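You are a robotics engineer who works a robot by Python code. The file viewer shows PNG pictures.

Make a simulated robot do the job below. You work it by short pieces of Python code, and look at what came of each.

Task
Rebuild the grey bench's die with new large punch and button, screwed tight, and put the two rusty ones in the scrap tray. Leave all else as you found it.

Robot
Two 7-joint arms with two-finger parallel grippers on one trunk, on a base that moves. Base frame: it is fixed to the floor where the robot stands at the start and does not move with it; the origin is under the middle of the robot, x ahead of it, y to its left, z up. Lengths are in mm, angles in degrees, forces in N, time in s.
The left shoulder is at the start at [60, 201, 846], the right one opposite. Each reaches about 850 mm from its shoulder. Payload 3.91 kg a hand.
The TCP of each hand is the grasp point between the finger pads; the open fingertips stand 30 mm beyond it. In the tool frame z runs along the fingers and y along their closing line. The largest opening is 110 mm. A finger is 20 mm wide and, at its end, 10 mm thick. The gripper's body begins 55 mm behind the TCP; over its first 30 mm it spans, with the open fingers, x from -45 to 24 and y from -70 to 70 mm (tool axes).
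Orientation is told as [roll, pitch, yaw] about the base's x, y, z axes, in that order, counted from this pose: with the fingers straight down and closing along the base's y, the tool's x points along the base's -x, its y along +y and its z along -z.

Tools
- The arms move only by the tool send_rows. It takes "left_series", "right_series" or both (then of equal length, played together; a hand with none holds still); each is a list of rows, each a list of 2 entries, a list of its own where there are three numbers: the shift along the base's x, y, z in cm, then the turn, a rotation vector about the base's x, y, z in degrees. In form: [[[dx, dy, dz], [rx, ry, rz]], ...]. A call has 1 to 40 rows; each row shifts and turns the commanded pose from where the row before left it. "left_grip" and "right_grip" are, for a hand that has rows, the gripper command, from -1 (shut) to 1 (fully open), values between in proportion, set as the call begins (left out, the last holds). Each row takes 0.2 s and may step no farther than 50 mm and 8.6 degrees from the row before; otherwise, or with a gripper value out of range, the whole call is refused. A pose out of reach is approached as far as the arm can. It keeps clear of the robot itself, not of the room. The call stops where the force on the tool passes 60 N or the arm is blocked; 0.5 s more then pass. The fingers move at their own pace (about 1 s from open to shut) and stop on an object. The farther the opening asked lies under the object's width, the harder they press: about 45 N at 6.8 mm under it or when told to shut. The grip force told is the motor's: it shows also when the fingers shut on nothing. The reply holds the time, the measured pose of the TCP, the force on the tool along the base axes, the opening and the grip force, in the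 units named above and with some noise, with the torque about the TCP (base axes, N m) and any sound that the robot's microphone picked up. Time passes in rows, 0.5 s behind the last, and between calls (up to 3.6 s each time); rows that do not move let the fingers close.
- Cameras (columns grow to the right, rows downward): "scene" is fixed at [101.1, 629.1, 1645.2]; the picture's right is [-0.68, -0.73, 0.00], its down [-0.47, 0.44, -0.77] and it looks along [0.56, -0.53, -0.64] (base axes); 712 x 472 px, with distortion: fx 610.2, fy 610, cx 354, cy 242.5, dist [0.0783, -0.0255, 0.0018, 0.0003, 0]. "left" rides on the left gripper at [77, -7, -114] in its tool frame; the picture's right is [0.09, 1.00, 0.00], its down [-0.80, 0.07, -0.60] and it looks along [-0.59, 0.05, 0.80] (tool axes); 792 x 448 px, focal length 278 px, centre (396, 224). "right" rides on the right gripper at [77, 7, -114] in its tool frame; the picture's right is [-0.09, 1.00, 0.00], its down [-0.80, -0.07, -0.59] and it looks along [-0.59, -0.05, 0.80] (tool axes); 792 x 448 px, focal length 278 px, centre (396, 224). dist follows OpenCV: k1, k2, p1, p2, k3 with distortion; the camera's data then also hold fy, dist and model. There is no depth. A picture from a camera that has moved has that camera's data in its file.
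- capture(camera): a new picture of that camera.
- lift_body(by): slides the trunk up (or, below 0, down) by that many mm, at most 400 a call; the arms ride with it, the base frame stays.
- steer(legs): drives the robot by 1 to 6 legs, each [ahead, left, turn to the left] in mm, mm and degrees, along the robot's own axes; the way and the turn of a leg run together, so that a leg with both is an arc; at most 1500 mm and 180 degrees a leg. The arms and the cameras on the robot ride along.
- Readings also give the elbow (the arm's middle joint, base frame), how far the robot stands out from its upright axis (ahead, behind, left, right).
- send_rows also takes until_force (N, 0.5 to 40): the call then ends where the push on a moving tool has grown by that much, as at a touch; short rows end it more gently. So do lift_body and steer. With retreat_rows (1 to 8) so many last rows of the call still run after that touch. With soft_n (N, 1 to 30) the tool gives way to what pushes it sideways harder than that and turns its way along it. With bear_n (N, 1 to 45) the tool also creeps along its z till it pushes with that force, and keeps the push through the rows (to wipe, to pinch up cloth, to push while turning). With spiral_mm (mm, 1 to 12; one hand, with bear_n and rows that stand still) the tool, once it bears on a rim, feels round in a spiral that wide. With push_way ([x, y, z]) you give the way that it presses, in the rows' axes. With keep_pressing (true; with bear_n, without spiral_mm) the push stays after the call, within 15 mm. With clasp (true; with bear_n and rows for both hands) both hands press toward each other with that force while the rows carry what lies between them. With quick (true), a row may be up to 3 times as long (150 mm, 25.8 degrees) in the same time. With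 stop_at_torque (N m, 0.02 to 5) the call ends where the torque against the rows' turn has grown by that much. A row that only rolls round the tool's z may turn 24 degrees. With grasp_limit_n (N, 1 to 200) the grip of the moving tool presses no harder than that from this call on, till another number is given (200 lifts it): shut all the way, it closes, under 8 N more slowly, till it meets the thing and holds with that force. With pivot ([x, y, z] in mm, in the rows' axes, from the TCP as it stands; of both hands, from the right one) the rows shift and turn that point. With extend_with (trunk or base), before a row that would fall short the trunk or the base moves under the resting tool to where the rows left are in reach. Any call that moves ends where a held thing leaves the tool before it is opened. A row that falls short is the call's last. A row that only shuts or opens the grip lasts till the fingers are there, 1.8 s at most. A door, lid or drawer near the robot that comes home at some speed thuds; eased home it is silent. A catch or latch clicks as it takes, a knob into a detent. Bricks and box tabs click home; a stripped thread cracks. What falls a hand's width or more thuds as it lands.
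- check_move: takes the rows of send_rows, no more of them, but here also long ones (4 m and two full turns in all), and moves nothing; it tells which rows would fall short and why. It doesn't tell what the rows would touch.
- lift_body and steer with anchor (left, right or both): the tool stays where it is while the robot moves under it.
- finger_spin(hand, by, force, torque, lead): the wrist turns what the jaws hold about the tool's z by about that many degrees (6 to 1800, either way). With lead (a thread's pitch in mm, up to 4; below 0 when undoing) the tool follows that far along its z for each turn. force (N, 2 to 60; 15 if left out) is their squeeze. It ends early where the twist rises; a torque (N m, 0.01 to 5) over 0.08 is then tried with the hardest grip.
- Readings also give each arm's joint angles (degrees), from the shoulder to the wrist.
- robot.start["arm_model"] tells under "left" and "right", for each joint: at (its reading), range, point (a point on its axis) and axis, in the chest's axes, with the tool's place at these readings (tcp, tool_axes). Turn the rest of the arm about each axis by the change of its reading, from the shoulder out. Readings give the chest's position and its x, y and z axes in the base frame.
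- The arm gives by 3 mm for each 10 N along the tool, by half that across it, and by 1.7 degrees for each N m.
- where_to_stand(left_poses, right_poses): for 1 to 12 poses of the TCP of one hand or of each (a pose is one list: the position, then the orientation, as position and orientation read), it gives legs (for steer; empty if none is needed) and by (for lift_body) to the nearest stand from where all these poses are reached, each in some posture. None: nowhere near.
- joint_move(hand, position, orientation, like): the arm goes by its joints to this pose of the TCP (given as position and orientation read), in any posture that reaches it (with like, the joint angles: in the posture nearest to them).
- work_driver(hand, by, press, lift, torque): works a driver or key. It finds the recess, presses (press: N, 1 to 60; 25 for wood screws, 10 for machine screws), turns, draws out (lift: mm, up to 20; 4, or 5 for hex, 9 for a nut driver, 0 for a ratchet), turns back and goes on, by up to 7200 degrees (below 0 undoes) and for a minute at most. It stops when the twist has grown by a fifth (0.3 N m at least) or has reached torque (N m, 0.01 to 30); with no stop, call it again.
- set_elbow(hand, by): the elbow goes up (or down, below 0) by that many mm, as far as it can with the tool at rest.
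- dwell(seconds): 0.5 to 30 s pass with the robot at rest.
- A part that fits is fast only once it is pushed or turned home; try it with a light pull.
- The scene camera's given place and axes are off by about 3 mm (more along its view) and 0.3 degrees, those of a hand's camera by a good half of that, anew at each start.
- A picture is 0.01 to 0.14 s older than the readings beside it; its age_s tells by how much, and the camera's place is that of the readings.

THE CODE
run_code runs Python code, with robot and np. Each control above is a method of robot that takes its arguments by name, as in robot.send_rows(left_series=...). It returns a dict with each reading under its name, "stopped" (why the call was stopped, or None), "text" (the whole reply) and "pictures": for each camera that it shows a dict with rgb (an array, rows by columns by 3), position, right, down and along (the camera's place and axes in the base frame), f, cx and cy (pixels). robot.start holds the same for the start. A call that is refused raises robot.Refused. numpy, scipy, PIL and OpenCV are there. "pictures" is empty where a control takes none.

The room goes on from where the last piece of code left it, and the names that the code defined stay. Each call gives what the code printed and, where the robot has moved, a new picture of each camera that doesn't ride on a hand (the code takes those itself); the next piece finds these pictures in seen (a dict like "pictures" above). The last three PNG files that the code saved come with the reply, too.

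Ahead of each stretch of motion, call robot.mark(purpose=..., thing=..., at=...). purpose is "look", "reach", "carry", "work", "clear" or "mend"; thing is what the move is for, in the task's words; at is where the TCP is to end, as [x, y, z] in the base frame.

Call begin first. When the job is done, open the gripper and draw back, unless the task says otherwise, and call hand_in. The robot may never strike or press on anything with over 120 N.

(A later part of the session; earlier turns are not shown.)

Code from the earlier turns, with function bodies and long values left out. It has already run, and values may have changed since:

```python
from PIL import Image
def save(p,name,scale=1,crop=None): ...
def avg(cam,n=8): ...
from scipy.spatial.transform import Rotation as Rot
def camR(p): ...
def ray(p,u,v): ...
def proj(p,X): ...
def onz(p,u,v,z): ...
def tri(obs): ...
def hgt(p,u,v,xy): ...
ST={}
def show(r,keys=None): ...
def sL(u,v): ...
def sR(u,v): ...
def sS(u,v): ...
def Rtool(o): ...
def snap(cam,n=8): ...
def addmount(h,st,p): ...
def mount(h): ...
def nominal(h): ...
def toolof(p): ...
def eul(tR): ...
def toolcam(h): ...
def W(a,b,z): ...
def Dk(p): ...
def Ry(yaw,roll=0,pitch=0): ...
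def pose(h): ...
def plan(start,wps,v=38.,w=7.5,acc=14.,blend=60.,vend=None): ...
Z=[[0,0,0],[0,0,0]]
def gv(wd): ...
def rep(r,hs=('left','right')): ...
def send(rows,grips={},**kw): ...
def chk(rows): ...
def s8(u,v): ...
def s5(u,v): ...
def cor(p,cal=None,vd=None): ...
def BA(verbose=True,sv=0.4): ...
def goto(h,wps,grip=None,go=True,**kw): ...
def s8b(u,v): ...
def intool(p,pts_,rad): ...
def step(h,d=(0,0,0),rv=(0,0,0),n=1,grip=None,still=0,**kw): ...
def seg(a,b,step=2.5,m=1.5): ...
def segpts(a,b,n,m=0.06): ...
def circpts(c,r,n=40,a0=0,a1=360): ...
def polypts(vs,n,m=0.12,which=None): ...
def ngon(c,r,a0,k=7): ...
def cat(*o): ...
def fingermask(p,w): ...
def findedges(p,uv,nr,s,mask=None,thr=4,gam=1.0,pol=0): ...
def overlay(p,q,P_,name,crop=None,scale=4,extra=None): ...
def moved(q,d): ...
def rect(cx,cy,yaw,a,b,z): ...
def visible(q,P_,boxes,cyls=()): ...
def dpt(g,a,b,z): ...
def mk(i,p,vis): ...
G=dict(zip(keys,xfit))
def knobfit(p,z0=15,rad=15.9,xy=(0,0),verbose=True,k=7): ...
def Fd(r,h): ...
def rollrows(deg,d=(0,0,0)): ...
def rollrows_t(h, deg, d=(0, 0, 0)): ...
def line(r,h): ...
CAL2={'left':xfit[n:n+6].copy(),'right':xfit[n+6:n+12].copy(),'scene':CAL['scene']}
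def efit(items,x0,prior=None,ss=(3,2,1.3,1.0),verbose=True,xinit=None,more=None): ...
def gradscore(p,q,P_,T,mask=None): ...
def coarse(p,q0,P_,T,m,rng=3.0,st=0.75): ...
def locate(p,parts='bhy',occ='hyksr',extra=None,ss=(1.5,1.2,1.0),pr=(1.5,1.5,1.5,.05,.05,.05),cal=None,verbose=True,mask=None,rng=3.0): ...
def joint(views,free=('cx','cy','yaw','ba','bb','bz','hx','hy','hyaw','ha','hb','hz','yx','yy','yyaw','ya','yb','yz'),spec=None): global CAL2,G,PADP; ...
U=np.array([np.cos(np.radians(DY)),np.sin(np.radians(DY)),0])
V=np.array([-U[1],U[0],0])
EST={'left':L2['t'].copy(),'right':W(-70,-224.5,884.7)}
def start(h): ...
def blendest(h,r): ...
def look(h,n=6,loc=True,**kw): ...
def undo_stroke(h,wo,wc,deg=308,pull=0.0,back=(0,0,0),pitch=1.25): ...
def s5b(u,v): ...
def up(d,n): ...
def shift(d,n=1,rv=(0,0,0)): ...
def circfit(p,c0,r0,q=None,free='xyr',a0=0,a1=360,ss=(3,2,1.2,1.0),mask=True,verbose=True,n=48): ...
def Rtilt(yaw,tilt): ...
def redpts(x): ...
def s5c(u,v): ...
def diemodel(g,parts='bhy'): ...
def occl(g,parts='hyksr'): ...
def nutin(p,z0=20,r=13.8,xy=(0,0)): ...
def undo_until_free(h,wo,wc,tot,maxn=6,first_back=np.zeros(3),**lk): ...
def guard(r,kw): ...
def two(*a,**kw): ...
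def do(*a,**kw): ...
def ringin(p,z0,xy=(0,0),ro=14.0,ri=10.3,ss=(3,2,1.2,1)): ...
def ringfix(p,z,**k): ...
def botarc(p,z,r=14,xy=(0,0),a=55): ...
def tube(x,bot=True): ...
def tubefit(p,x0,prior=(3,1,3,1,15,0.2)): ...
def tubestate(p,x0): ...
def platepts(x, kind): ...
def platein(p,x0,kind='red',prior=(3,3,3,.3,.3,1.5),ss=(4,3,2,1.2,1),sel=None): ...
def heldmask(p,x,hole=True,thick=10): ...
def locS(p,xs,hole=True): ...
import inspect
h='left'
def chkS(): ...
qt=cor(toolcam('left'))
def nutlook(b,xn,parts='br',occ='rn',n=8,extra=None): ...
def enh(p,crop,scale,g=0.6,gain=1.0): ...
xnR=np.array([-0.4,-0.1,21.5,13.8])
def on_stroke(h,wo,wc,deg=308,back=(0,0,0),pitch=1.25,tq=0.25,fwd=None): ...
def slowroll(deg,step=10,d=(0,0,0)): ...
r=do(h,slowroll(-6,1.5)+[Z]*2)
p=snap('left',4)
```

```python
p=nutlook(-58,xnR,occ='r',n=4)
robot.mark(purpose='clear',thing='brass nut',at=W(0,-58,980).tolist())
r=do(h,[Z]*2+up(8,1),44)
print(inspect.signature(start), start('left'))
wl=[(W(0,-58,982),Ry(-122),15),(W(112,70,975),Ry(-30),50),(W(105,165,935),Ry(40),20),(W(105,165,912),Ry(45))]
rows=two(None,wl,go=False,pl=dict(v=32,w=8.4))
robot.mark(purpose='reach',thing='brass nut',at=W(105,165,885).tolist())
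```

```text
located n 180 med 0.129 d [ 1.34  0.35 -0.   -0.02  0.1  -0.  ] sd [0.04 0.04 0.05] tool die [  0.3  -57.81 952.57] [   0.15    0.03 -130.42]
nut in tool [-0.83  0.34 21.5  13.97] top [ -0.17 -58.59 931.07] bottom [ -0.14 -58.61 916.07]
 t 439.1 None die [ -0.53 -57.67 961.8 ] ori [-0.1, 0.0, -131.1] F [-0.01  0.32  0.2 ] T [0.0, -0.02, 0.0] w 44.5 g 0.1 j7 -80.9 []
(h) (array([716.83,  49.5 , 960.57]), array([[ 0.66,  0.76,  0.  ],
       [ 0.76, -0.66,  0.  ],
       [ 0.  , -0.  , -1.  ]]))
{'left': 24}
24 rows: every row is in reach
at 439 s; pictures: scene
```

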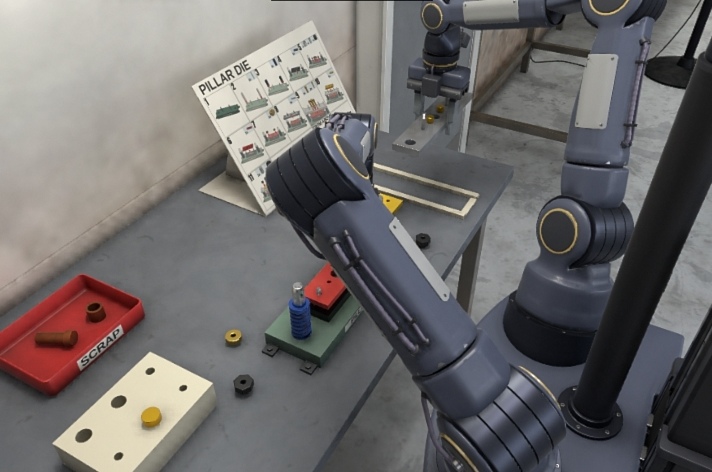

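```python
r=two(None,wl,pl=dict(v=32,w=8.4))
p=snap('left',8); p['w']=ST['left_grip_width']
locate(p,parts='br',occ='rn',rng=3.0); EST[h]=p['t'].copy()
z0=p['t'][2]-864.3
x3=efit([(p,lambda x:(qt,*circpts(x[:3],x[3],48)),fingermask(p,p['w']))],[0,0,z0,13.8],[4,4,0.01,2],ss=(4,3,2,1.2,1),verbose=True)
print(Dk(p['t']+p['R']@x3[:3]))
overlay(p,qt,circpts(x3[:3],x3[3],48)[0],'a.png',(300,60,500,240),5)
overlay(p,p['q'],p['used'],'b.png',None,1.6)
```

```text
t 444.3 stopped: None ["left joints allow a turn about the tool's z of: [250.0, -170.0]"]
  left pos [751.5, 293.4, 912.6] die [105.09 165.14 912.6 ] ori [0.5, 0.3, 44.9] F(die) [0.55 0.77 0.2 ] T [0.0, 0.03, 0.01] w 44.5 g 0.1 
     j [-19.4, 45.6, -11.0, 84.8, -14.5, 55.5, 47.6] elb [495.5, 305.3, 1300.7]
    left est [105. 165. 912.] cam-pose die [105.93 165.4  913.57] [ 0.46  0.36 44.91]
located n 15 med 0.049 d [ 0.13  0.16  0.03  0.   -0.    0.  ] sd [0.08 0.25 1.48] tool die [106.1  165.52 913.6 ] [ 0.46  0.36 44.91]
efit n [48] med 0.101 x [-0.72  1.32 49.3  13.62] sd [0.04 0.04 0.01 0.03]
[105.67 167.22 864.31]
at 444 s; pictures: scene, a.png, b.png
```

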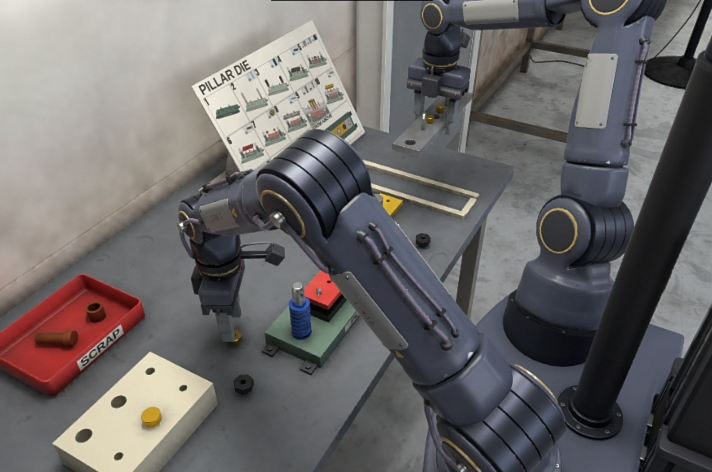

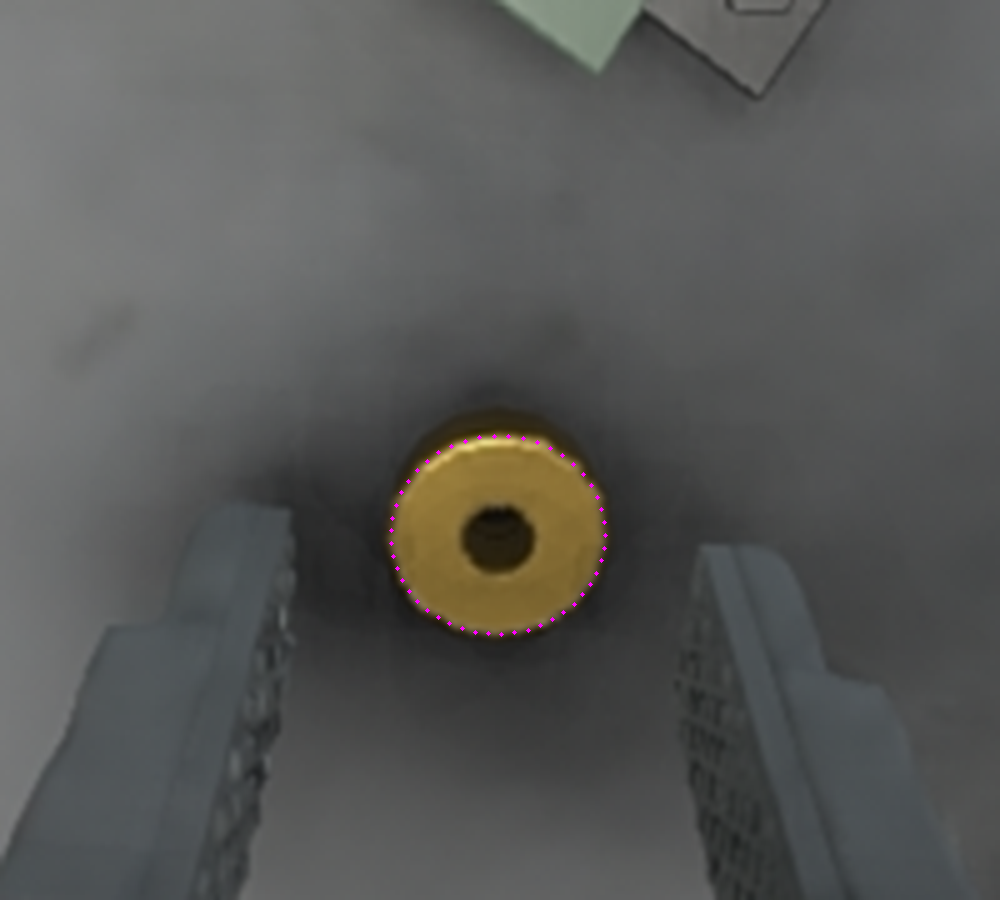

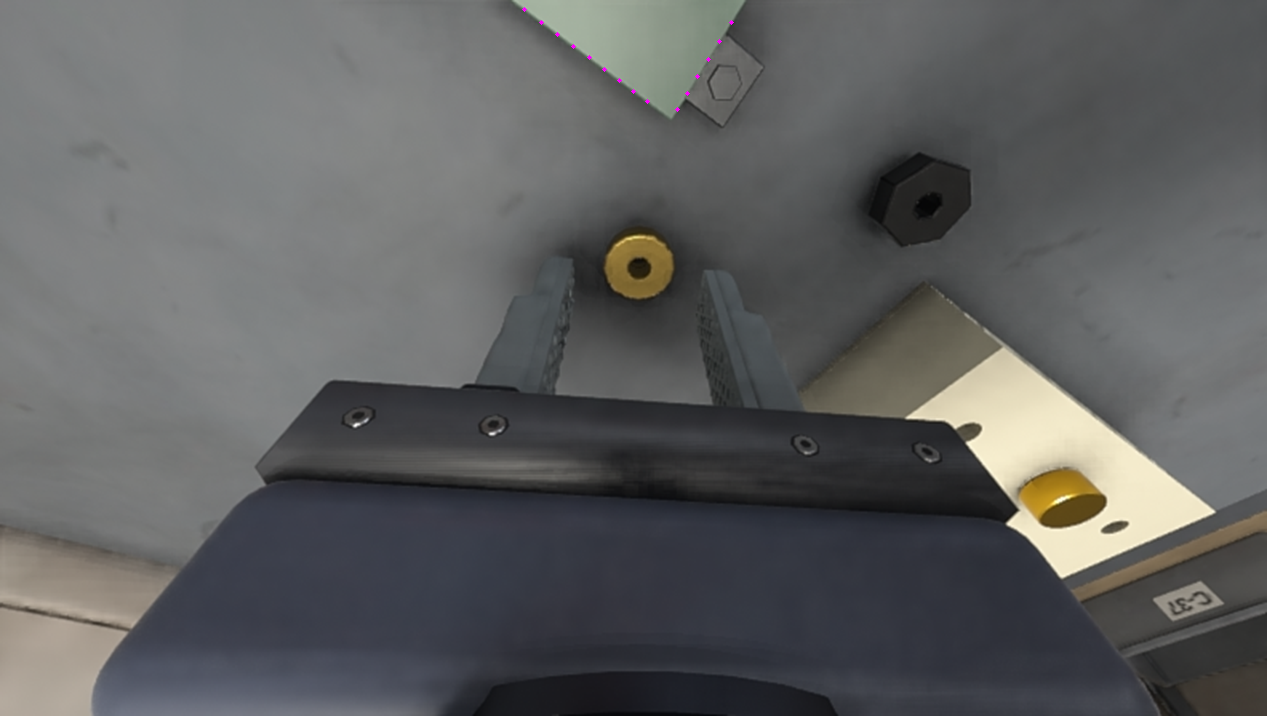

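```python
LNL_pre=p
tgt=W(105.7,167.2,884.8)
r=two(None,[(tgt,Ry(45))],gl=38,pl=dict(v=9,acc=6),until_force=6)
p=snap('left',8); p['w']=ST['left_grip_width']
locate(p,parts='br',occ='rn',rng=3.0)
z0=p['t'][2]-864.3
x3=efit([(p,lambda x:(qt,*circpts(x[:3],x[3],48)),fingermask(p,p['w']))],[0,0,z0,13.8],[4,4,0.01,2],ss=(4,3,2,1.2,1),verbose=True)
x4=efit([(p,lambda x:(qt,*circpts(x[:3],13.7,48)),fingermask(p,p['w']))],x3[:3],[4,4,5],ss=(2,1.2,1),verbose=True)
overlay(p,qt,circpts(x3[:3],x3[3],48)[0],'a.png',(300,80,500,260),5)
```

```text
t 445.9 stopped: None ["left joints allow a turn about the tool's z of: [250.0, -170.0]"]
  left pos [749.9, 295.6, 883.4] die [104.21 167.71 883.4 ] ori [-0.2, -0.1, 44.9] F(die) [ 0.83 -0.36 -0.3 ] T [0.01, 0.01, -0.02] w 38.3 g 0.1 
     j [-18.2, 47.9, -11.3, 86.7, -14.7, 50.2, 47.7] elb [504.7, 307.9, 1287.0]
    left est [105.7 167.2 884.8] cam-pose die [104.65 167.92 883.36] [-0.15 -0.06 45.02]
located n 14 med 0.081 d [ 0.48 -0.78 -0.12  0.    0.   -0.01] sd [0.11 0.29 1.47] tool die [104.88 167.03 883.24] [-0.15 -0.06 45.01]
efit n [48] med 0.17 x [-0.45 -0.03 18.94 13.63] sd [0.04 0.04 0.01 0.03]
efit n [48] med 0.173 x [-0.82  0.01 19.61] sd [0.17 0.05 0.29]
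at 446 s; pictures: scene, a.png
```

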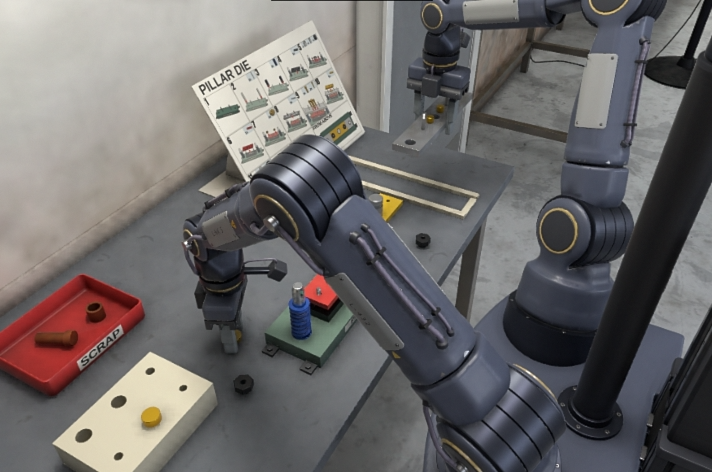

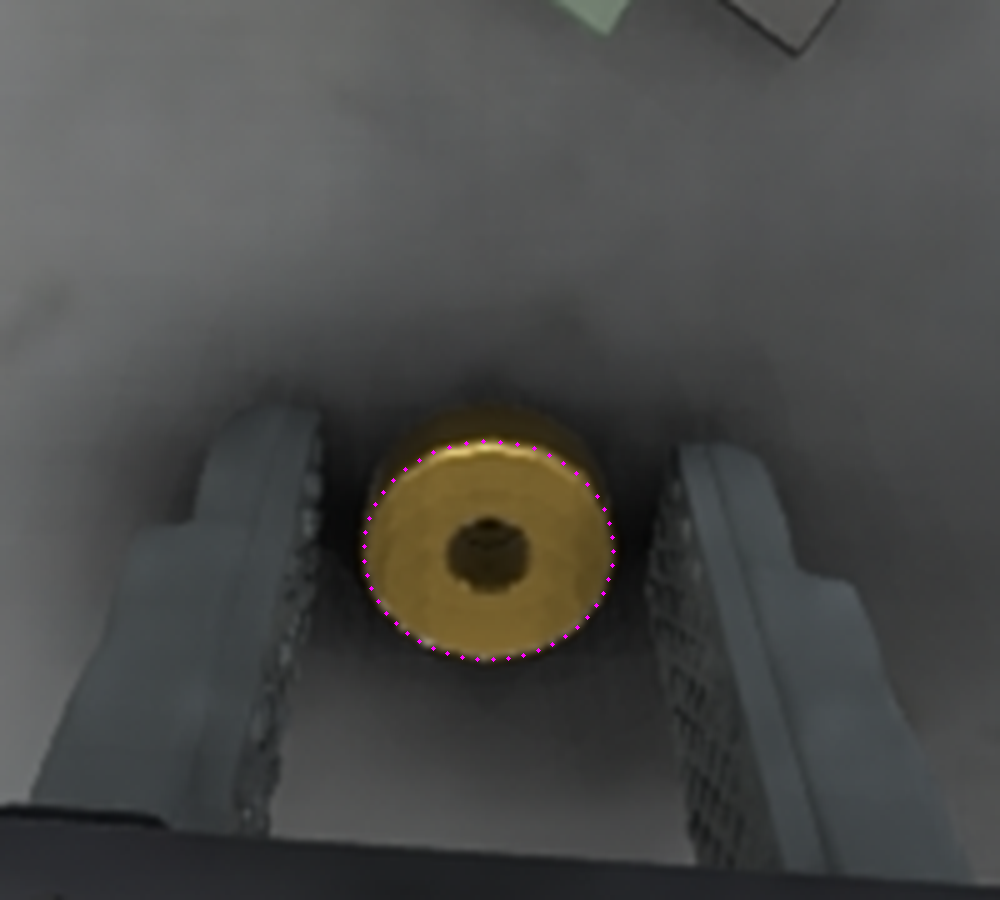

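```python
EST[h]=p['t']+[0,0,0.6]
r=do(h,shift(0.6*np.array([.707,.707,0]),1)+[Z]*4,18)
p=snap('left',8); p['w']=ST['left_grip_width']
xnL=efit([(p,lambda x:(qt,*circpts(x[:3],x[3],48)),fingermask(p,p['w']-1))],[0,0,19.8,13.7],[4,4,0.01,2],ss=(2,1.2,1),verbose=True)
assert 25<ST['left_grip_width']<28.5
robot.mark(purpose='carry',thing='brass nut',at=W(0,58,958).tolist())
e=EST[h]
wl=[(e+[0,0,30],Ry(52),25),(W(100,85,982),Ry(88),40),(W(0,58,982),Ry(121),12),(W(0,58,968),Ry(123))]
r=two(None,wl,pl=dict(v=24,acc=8))
p=nutlook(58,xnL,occ='r')
overlay(p,p['q'],np.r_[p['used'],circpts(p['t']+p['R']@p['xn'][:3],13.8,32)[0]],'a.png',None,1.7)
```

```text
t 447.6 None die [105.7  167.46 883.5 ] ori [-0.1, -0.1, 44.9] F [ 0.7  -0.11  0.2 ] T [-0.01, 0.03, -0.03] w 26.5 g 36.5 j7 47.7 []
   mean F [-0.03  0.26  0.16]
efit n [27] med 0.1 x [-1.04  0.39 19.8  13.8 ] sd [0.04 0.08 0.01 0.04]
t 450.9 stopped: None ["left joints allow a turn about the tool's z of: [350.0, -90.0]"]
  left pos [681.7, 160.5, 967.1] die [ -0.67  58.61 967.1 ] ori [-0.3, -0.4, 122.9] F(die) [0.68 0.52 0.1 ] T [0.0, -0.03, 0.03] w 26.5 g 36.8 
     j [-52.9, 39.8, -29.9, 98.6, 0.6, 55.0, 132.6] elb [424.9, 203.4, 1352.3]
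    left est [  0.  58. 968.] cam-pose die [ -1.31  59.22 967.72] [ -0.19  -0.33 122.89]
located n 167 med 0.178 d [ 1.41 -0.66 -1.32  0.02  0.02  0.05] sd [0.05 0.05 0.09] tool die [ -0.15  58.18 966.4 ] [ -0.19  -0.36 122.94]
nut in tool [-0.83 -0.26 19.8  13.75] top [ -0.1   59.19 946.61] bottom [ -0.08  59.29 931.61]
at 451 s; pictures: scene, a.png
```

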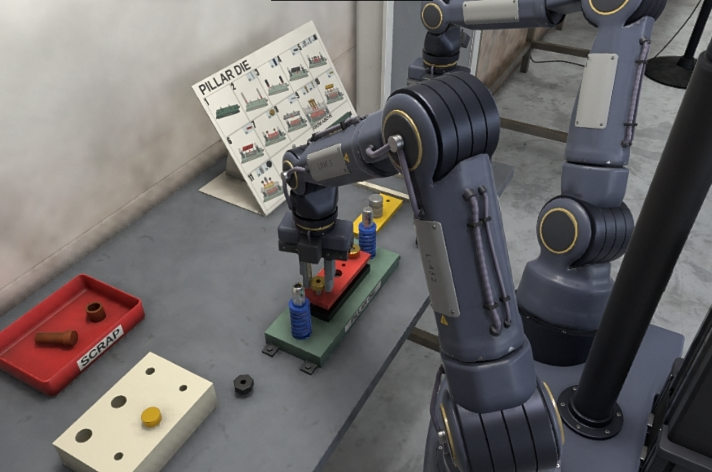

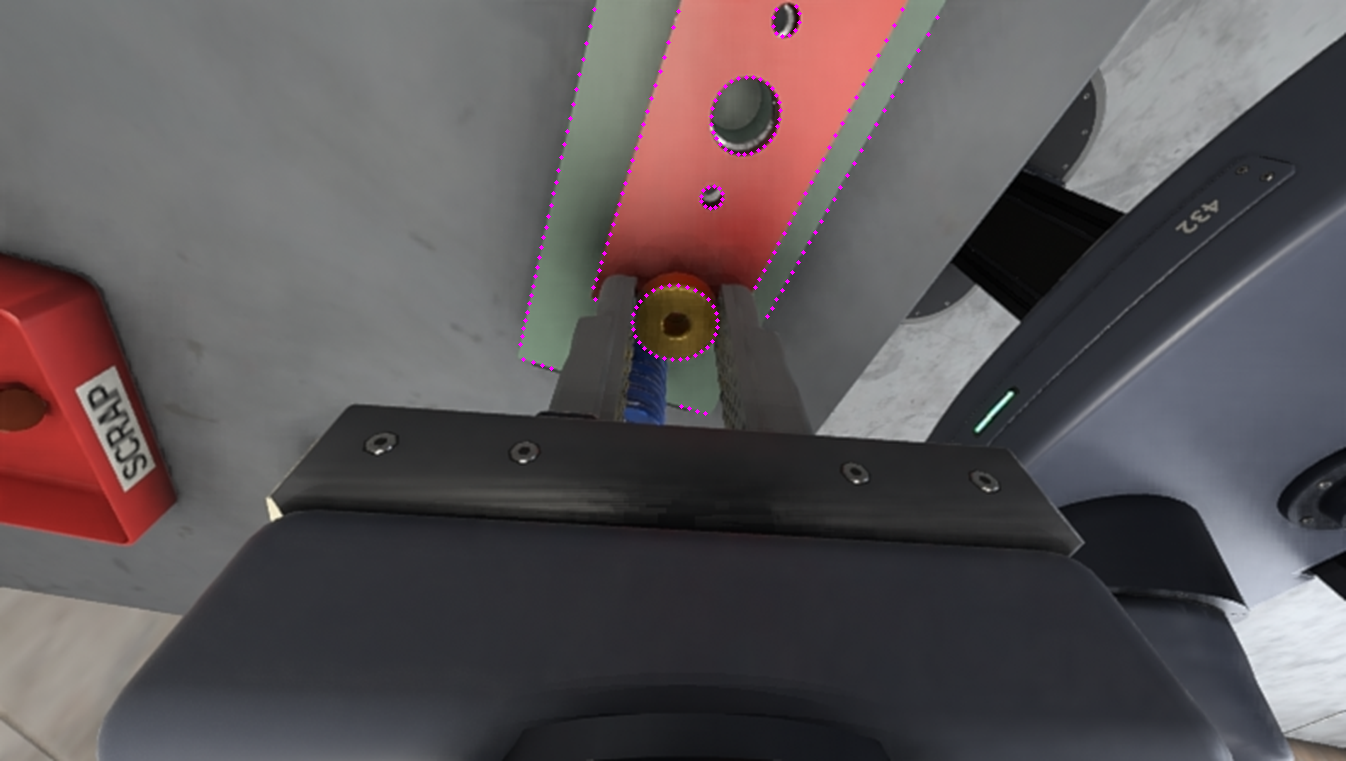

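```python
r=do(h,shift(0.05*U-0.95*V,1))
p=nutlook(58,xnL,occ='r')
def stripfit(p,occ='rn'):
    q0=cor(p,CAL2); m=fingermask(p,p['w'])
    Pb,Tb=diemodel(G,'b'); v=visible(q0,Pb,occl(G,occ)); Pb,Tb=Pb[v],Tb[v]
    Pr,Tr=diemodel(G,'r'); v=visible(q0,Pr,occl(G,occ)); Pr,Tr=Pr[v],Tr[v]
    c=W(0,0,918.4)
    def fn(x):
        R_=Rot.from_euler('z',x[8],degrees=True).as_matrix()
        return moved(q0,x[:6]),np.r_[Pb,(Pr-c)@R_.T+c+x[6]*U+x[7]*V+[0,0,x[9]]],np.r_[Tb,Tr@R_.T]
    x=efit([(p,fn,m)],np.zeros(10),[1.5,1.5,1.5,.05,.05,.05,1,1,1,0.5],ss=(1.5,1.2,1),xinit=np.r_[p['d'],0,0,0,0],verbose=False)
    print('stripper offset',x[6:],'sd',efit.sd[6:],'med',efit.med,'tool',Dk(toolof(p)[0]+x[:3])); return x
x=stripfit(p)
```

```text
t 451.3 None die [ -1.05  58.73 967.7 ] ori [-0.3, -0.3, 122.8] F [-0.36  0.53 -0.3 ] T [-0.01, 0.0, -0.03] w 26.5 g 36.1 j7 132.6 []
located n 168 med 0.129 d [ 1.89 -0.66 -1.66  0.02  0.02 -0.02] sd [0.05 0.05 0.08] tool die [ -0.37  57.43 966.47] [ -0.33  -0.31 122.94]
nut in tool [-0.85 -0.28 19.8  13.76] top [ -0.25  58.45 946.68] bottom [ -0.19  58.55 931.68]
stripper offset [-0.08 -0.63 -0.05  1.28] sd [0.06 0.18 0.05 0.15] med 0.08132661392140789 tool [ -0.48  56.84 967.42]
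at 451 s; pictures: scene
```

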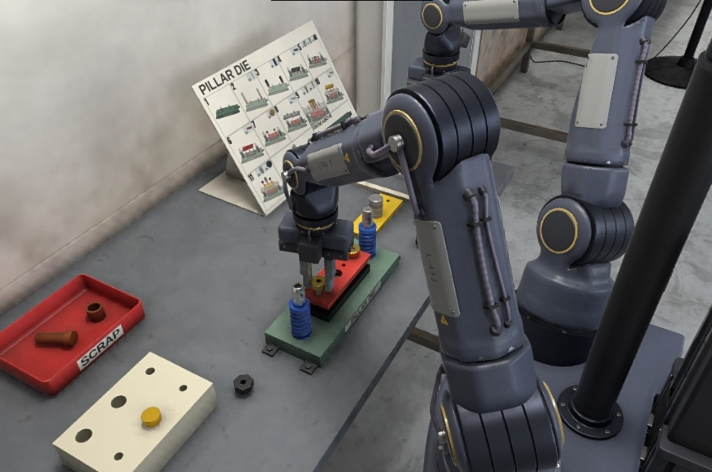

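```python
for k in ['L8','L9','NL_off','NR_off','LS_pre']:
    pp=globals()[k]; print(k,eul(pp['R']),Dk(pp['t'])); stripfit(pp)
print('now'); stripfit(p)
s=snap('scene',12); pr_=snap('right',8)
save(pr_,'a.png',1.6); save(s,'b.png',6,(255,215,405,345))
```

```text
L8 [ -0.11  -0.05 175.04] [ -1.3   56.58 990.49]
stripper offset [0.46 0.14 0.02 0.5 ] sd [0.06 0.11 0.03 0.12] med 0.056723225120050985 tool [ -0.84  56.66 990.49]
L9 [ -0.15  -0.15 175.02] [  1.48  57.48 952.9 ]
stripper offset [ 0.42  0.31 -0.03  0.48] sd [0.06 0.13 0.03 0.11] med 0.055612886694620084 tool [  1.75  57.69 952.86]
NL_off [  0.02  -0.18 122.99] [  0.1   58.15 962.15]
stripper offset [ 0.3  -0.43 -0.01  1.18] sd [0.06 0.18 0.05 0.15] med 0.08264265886204758 tool [  0.25  57.88 962.58]
NR_off [ -0.12  -0.08 113.08] [  0.08 -58.64 962.7 ]
stripper offset [ 0.22 -0.17 -0.02  0.68] sd [0.09 0.12 0.09 0.22] med 0.08906364774639972 tool [  0.21 -58.6  962.81]
LS_pre [  0.19  -0.17 106.91] [ -0.25  -2.13 963.17]
stripper offset [ 0.2   0.47 -0.05  1.08] sd [0.06 0.83 0.04 0.13] med 0.10046811673351597 tool [ -0.06  -1.63 964.04]
now
stripper offset [-0.08 -0.63 -0.05  1.28] sd [0.06 0.18 0.05 0.15] med 0.08132661392140789 tool [ -0.48  56.84 967.42]
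at 451 s; pictures: a.png, b.png
```

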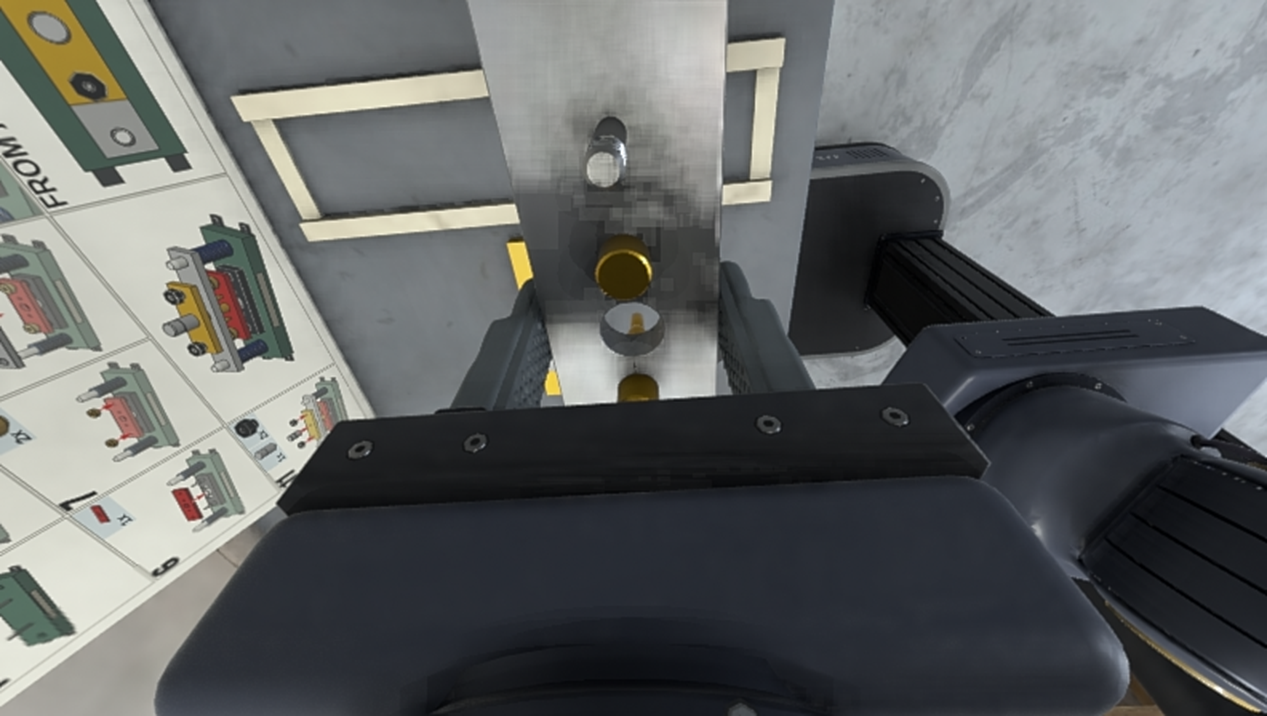

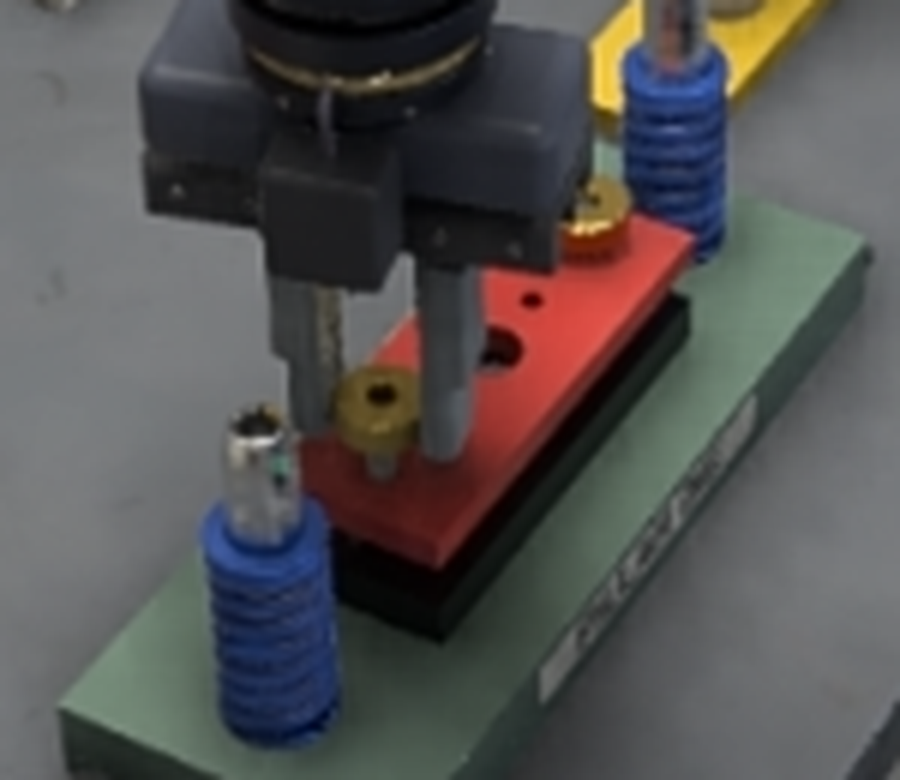

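```python
rows=shift(0.2*U-0.15*V+np.array([0,0,-0.8]),1)+up(-10,10)
r=do(h,rows,until_force=5)
p=nutlook(58,xnL,occ='r')
save(p,'b.png',5,(300,80,500,260))
```

```text
t 454.3 stopped in row 11 (left hand): the force on the tool changed by as much as was asked; the commanded pose now lies on the row's line, as far along as the tool got die [ -0.16  58.56 958.1 ] ori [-0.4, -0.4, 122.9] F [ 0.93  2.33 -0.7 ] T [0.04, 0.04, -0.01] w 26.5 g 36.3 j7 132.4 []
located n 164 med 0.168 d [ 1.81  0.78 -0.81  0.03  0.01  0.04] sd [0.05 0.04 0.08] tool die [  0.46  57.63 956.97] [ -0.32  -0.48 122.94]
nut in tool [-0.91 -0.11 19.8  13.76] top [  0.38  58.72 937.18] bottom [  0.43  58.87 922.18]
at 454 s; pictures: scene, b.png
```

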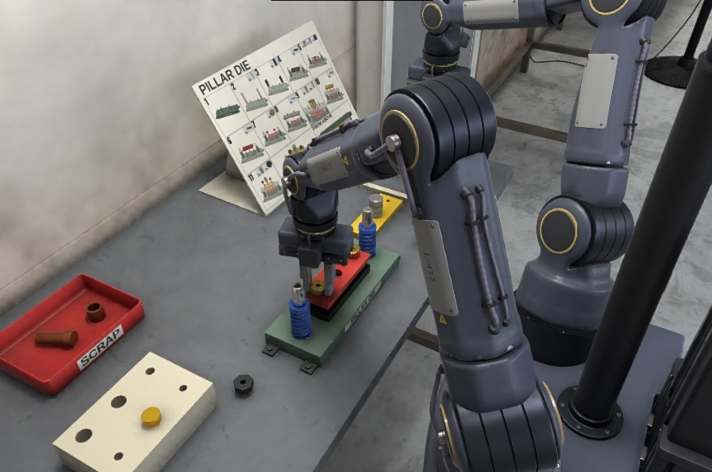

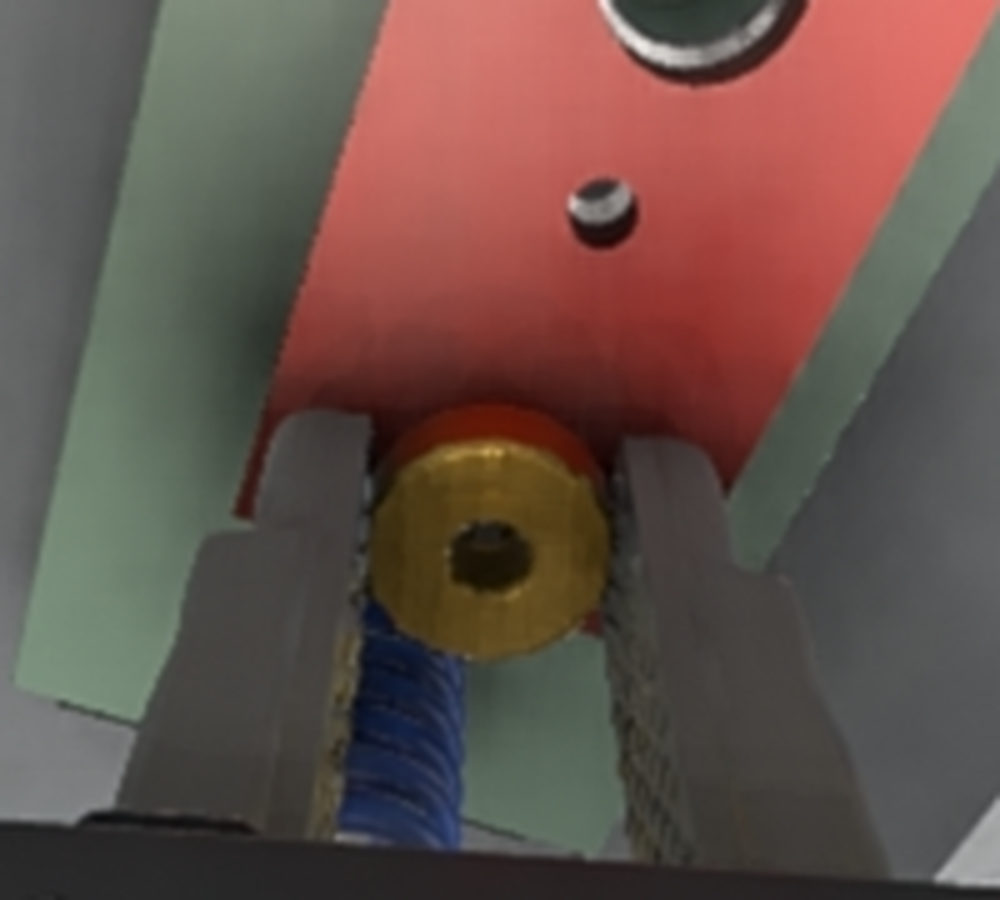

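```python
robot.mark(purpose='work',thing='brass nut',at=W(0,58,953).tolist())
def eccroll(R0,ecc,deg,d=(0,0,0)):
    n=int(np.ceil(abs(deg)/23.9)); e0=R0@np.array([ecc[0],ecc[1],0]); e0[2]=0; rows=[]
    for i in range(n):
        a=Rot.from_euler('z',deg*i/n,degrees=True).apply(e0); b=Rot.from_euler('z',deg*(i+1)/n,degrees=True).apply(e0)
        rows.append([((a-b+np.array(d)/n)/10).round(5).tolist(),[0,0,deg/n]])
    return rows
r=do(h,shift(0.1*U+0.3*V+np.array([0,0,-1.2]),1)+eccroll(p['R'],(-0.7,0),-308,[0,0,-1.07]),stop_at_torque=0.3)
p=nutlook(58,xnL,occ='r',n=4)
print(stripfit(p))
```

```text
t 457.6 None die [  0.67  56.84 956.5 ] ori [-0.4, 0.0, 175.0] F [-0.75  3.68  4.5 ] T [-0.06, 0.04, 0.03] w 26.4 g 36.1 j7 -138.1 []
located n 198 med 0.089 d [ 1.34 -0.88 -0.91  0.05  0.01  0.08] sd [0.04 0.04 0.05] tool die [  0.76  57.86 955.76] [ -0.42  -0.02 175.05]
nut in tool [-0.92 -0.12 19.8  13.8 ] top [  0.01  58.46 935.96] bottom [  0.04  58.56 920.96]
stripper offset [ 0.06 -0.01 -0.09  0.48] sd [0.06 0.12 0.03 0.1 ] med 0.06906724521541839 tool [  0.78  57.83 956.05]
[ 1.37 -0.9  -0.62  0.02 -0.02  0.05  0.06 -0.01 -0.09  0.48]
at 458 s; pictures: scene
```

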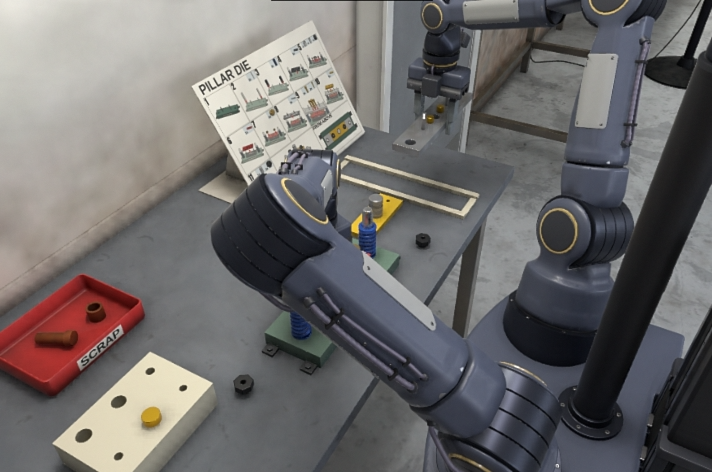

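```python
for i in range(3):
    r=on_stroke(h,36,22,back=(-0.8*U+0.6*V+[0,0,1.5]) if i==0 else (0,0,0))
    p=nutlook(58,xnL,occ='r',n=4)
    if r['stopped']: break
save(p,'b.png',5,(300,80,500,260))
```

```text
t 462.1 None die [ -1.31  58.91 956.  ] ori [-0.2, 0.1, 123.1] F [-0.12 -0.38 -0.2 ] T [0.04, 0.0, 0.01] w 36.3 g 0.1 j7 130.6 []
 t 466.2 None die [ -0.43  57.7  954.1 ] ori [-0.5, 0.2, 174.8] F [3.86 1.32 0.3 ] T [-0.1, -0.12, 0.05] w 26.6 g 25.4 j7 -138.1 []
located n 198 med 0.084 d [ 1.11  0.15 -0.75  0.04  0.01  0.13] sd [0.04 0.04 0.05] tool die [  0.55  57.94 954.45] [ -0.49   0.17 174.97]
nut in tool [-0.88 -0.2  19.8  13.68] top [ -0.07  58.59 934.65] bottom [  0.02  58.69 919.65]
 t 470.9 None die [ -1.09  56.23 955.1 ] ori [-0.1, -0.1, 123.0] F [-0.44 -0.07  0.2 ] T [-0.03, 0.0, 0.0] w 36.5 g 0.1 j7 130.5 []
 t 475.1 None die [ -0.03  59.67 953.8 ] ori [-0.4, 0.4, 174.7] F [4.74 1.47 1.2 ] T [0.02, -0.09, 0.05] w 26.3 g 24.5 j7 -137.9 []
located n 200 med 0.095 d [ 0.77 -0.16  0.16  0.    0.03  0.11] sd [0.04 0.04 0.05] tool die [ -0.22  58.22 953.35] [ -0.44   0.32 174.81]
nut in tool [-0.31  0.3  19.8  13.9 ] top [ -0.46  58.16 933.54] bottom [ -0.34  58.24 918.54]
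 t 479.8 None die [ -2.03  58.61 954.9 ] ori [-0.3, -0.3, 123.0] F [ 0.26 -0.5  -0.1 ] T [0.02, -0.01, 0.03] w 35.4 g 0.0 j7 130.5 []
 t 483.9 None die [ -2.25  58.25 952.6 ] ori [-0.5, 0.1, 174.8] F [2.26 2.24 2.2 ] T [0.1, -0.01, 0.05] w 26.4 g 24.8 j7 -137.9 []
located n 200 med 0.096 d [ 0.87  0.09 -0.89  0.02  0.01  0.14] sd [0.04 0.04 0.05] tool die [ -0.75  58.45 952.24] [ -0.45   0.   175.01]
nut in tool [ 0.22 -0.34 19.8  13.84] top [ -0.36  58.82 932.44] bottom [ -0.32  58.93 917.44]
at 484 s; pictures: scene, b.png
```

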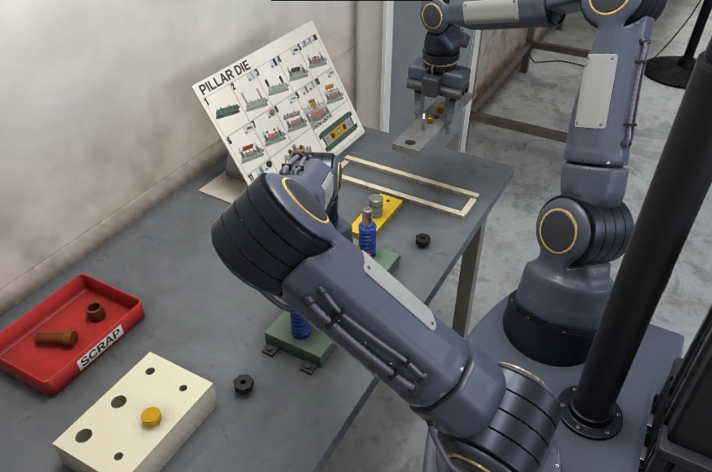

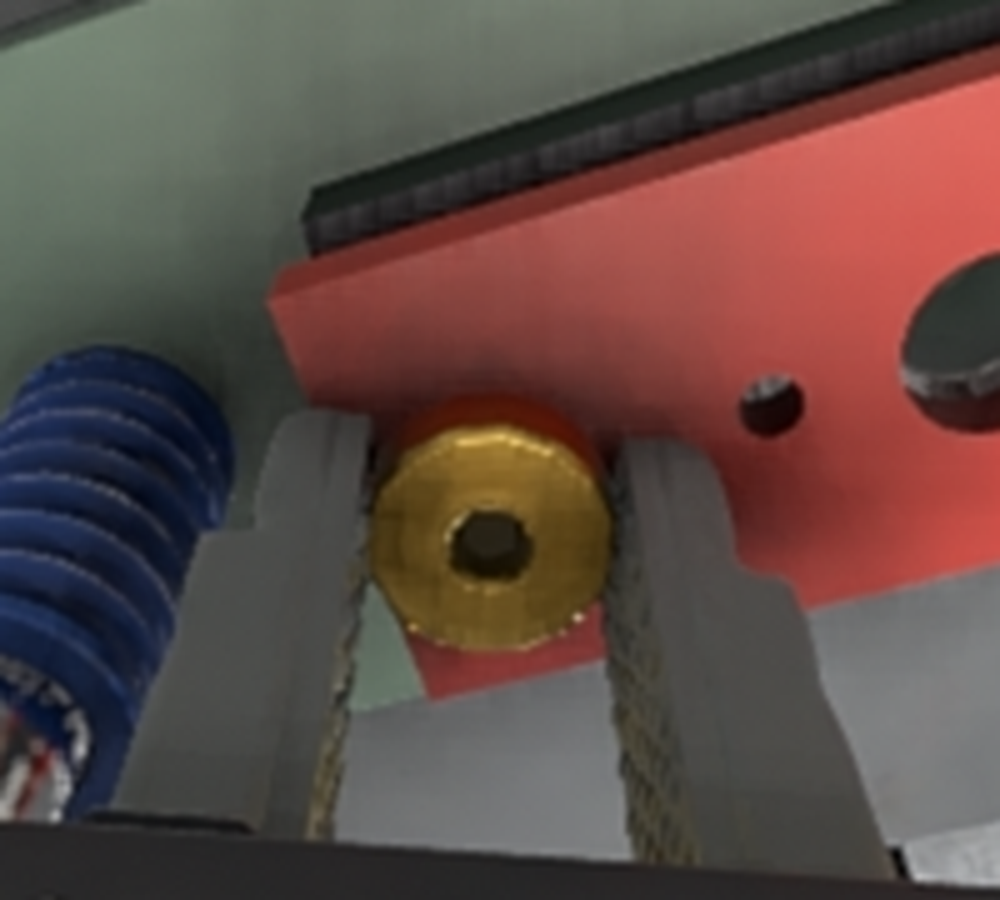

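```python
r=do(h,[Z]*2+rollrows(308,0.8*U-0.1*V+np.array([0,0,2.0])),36)
r=do(h,[Z]*3+slowroll(-308,10,[0,0,-1.07]),18,stop_at_torque=0.3)
print(r['stopped'])
if r['stopped']:
    r=do(h,slowroll(-10,2)+[Z]*2)
p=nutlook(58,xnL,occ='r',n=4)
save(p,'b.png',5,(300,80,500,260))
```

```text
t 488.6 None die [ -1.04  56.73 954.4 ] ori [0.1, 0.0, 123.1] F [ 0.61  0.96 -0.5 ] T [-0.01, 0.0, -0.03] w 35.3 g 0.0 j7 130.1 []
 t 495.6 stopped in row 30 (left hand): the torque grew by the amount asked; the commanded pose is now the measured one die [ -0.79  58.23 955.2 ] ori [-0.4, -0.1, -135.9] F [-1.    2.19  0.  ] T [0.0, 0.03, -0.23] w 26.2 g 43.6 j7 -94.0 []
stopped in row 30 (left hand): the torque grew by the amount asked; the commanded pose is now the measured one
 t 497.1 None die [ -0.73  58.42 955.3 ] ori [-0.3, -0.3, -144.5] F [-3.13  1.38  0.  ] T [-0.25, -0.07, 0.39] w 26.3 g 45.0 j7 -101.9 []
   mean F [-2.02  0.21  0.36]
located n 182 med 0.13 d [ 1.59 -0.35 -1.28  0.08  0.14 -0.02] sd [0.04 0.06 0.06] tool die [ -0.13  58.   954.06] [  -0.34   -0.26 -144.46]
nut in tool [ 1.38  0.02 19.8  13.78] top [  1.06  58.5  934.25] bottom [  0.97  58.56 919.25]
at 497 s; pictures: scene, b.png
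```

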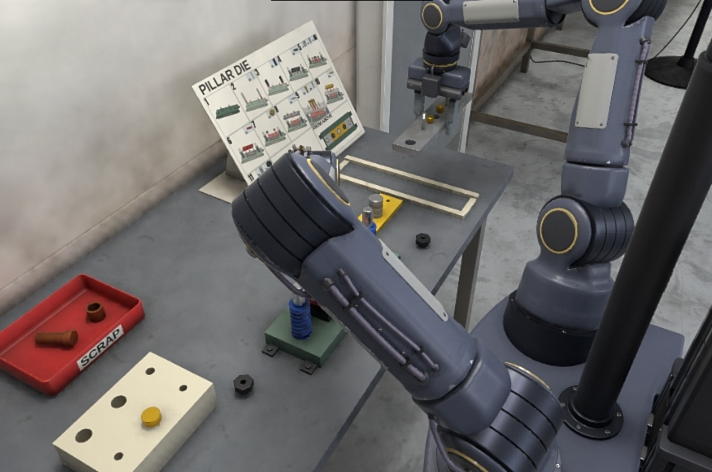

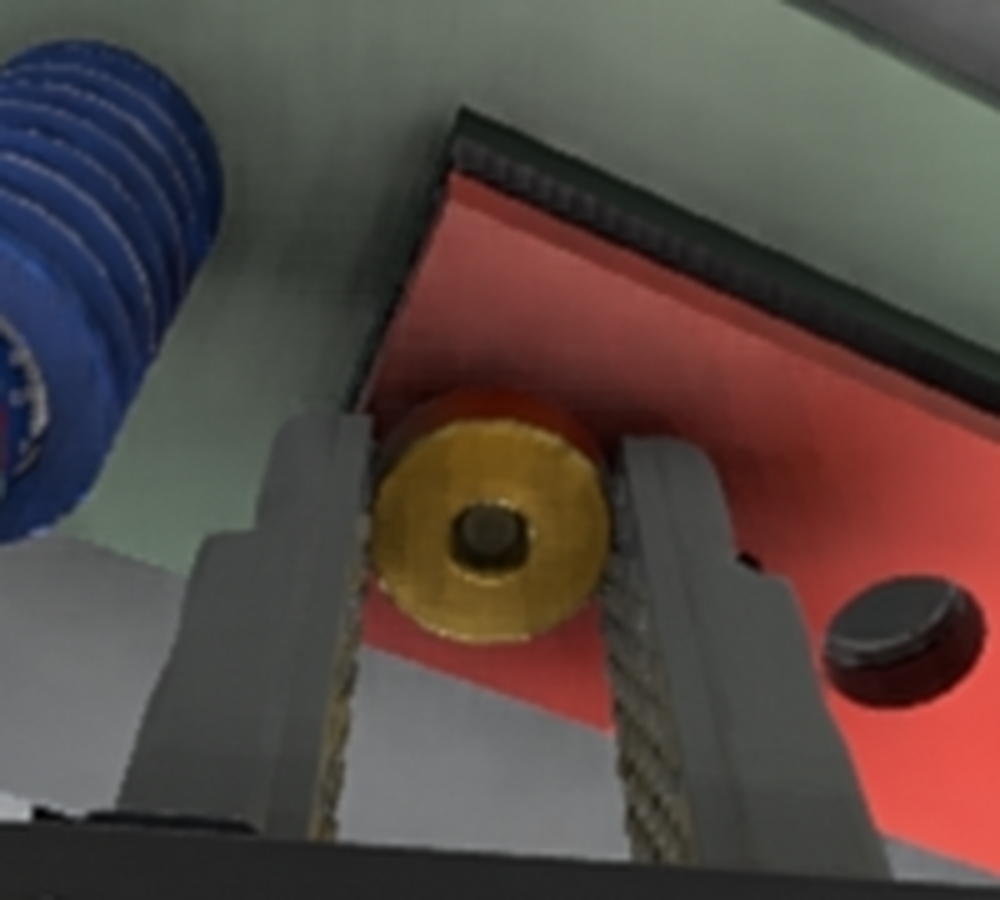

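```python
pA=snap('left',12)
r=do(h,slowroll(-9,2.25)+[Z]*2,10)
pB=snap('left',12)
crop=(365,150,431,216)
Image.fromarray(np.hstack([enh(pA,crop,14,0.7,1.6),enh(pB,crop,14,0.7,1.6)])).save('a.png')
```

```text
t 498.4 None die [ -0.41  58.11 955.3 ] ori [-0.2, -0.4, -153.6] F [ 0.82 -0.04 -0.1 ] T [-0.07, -0.03, 0.36] w 26.6 g 44.8 j7 -110.3 []
   mean F [0.49 0.43 0.13]
at 498 s; pictures: scene, a.png
```

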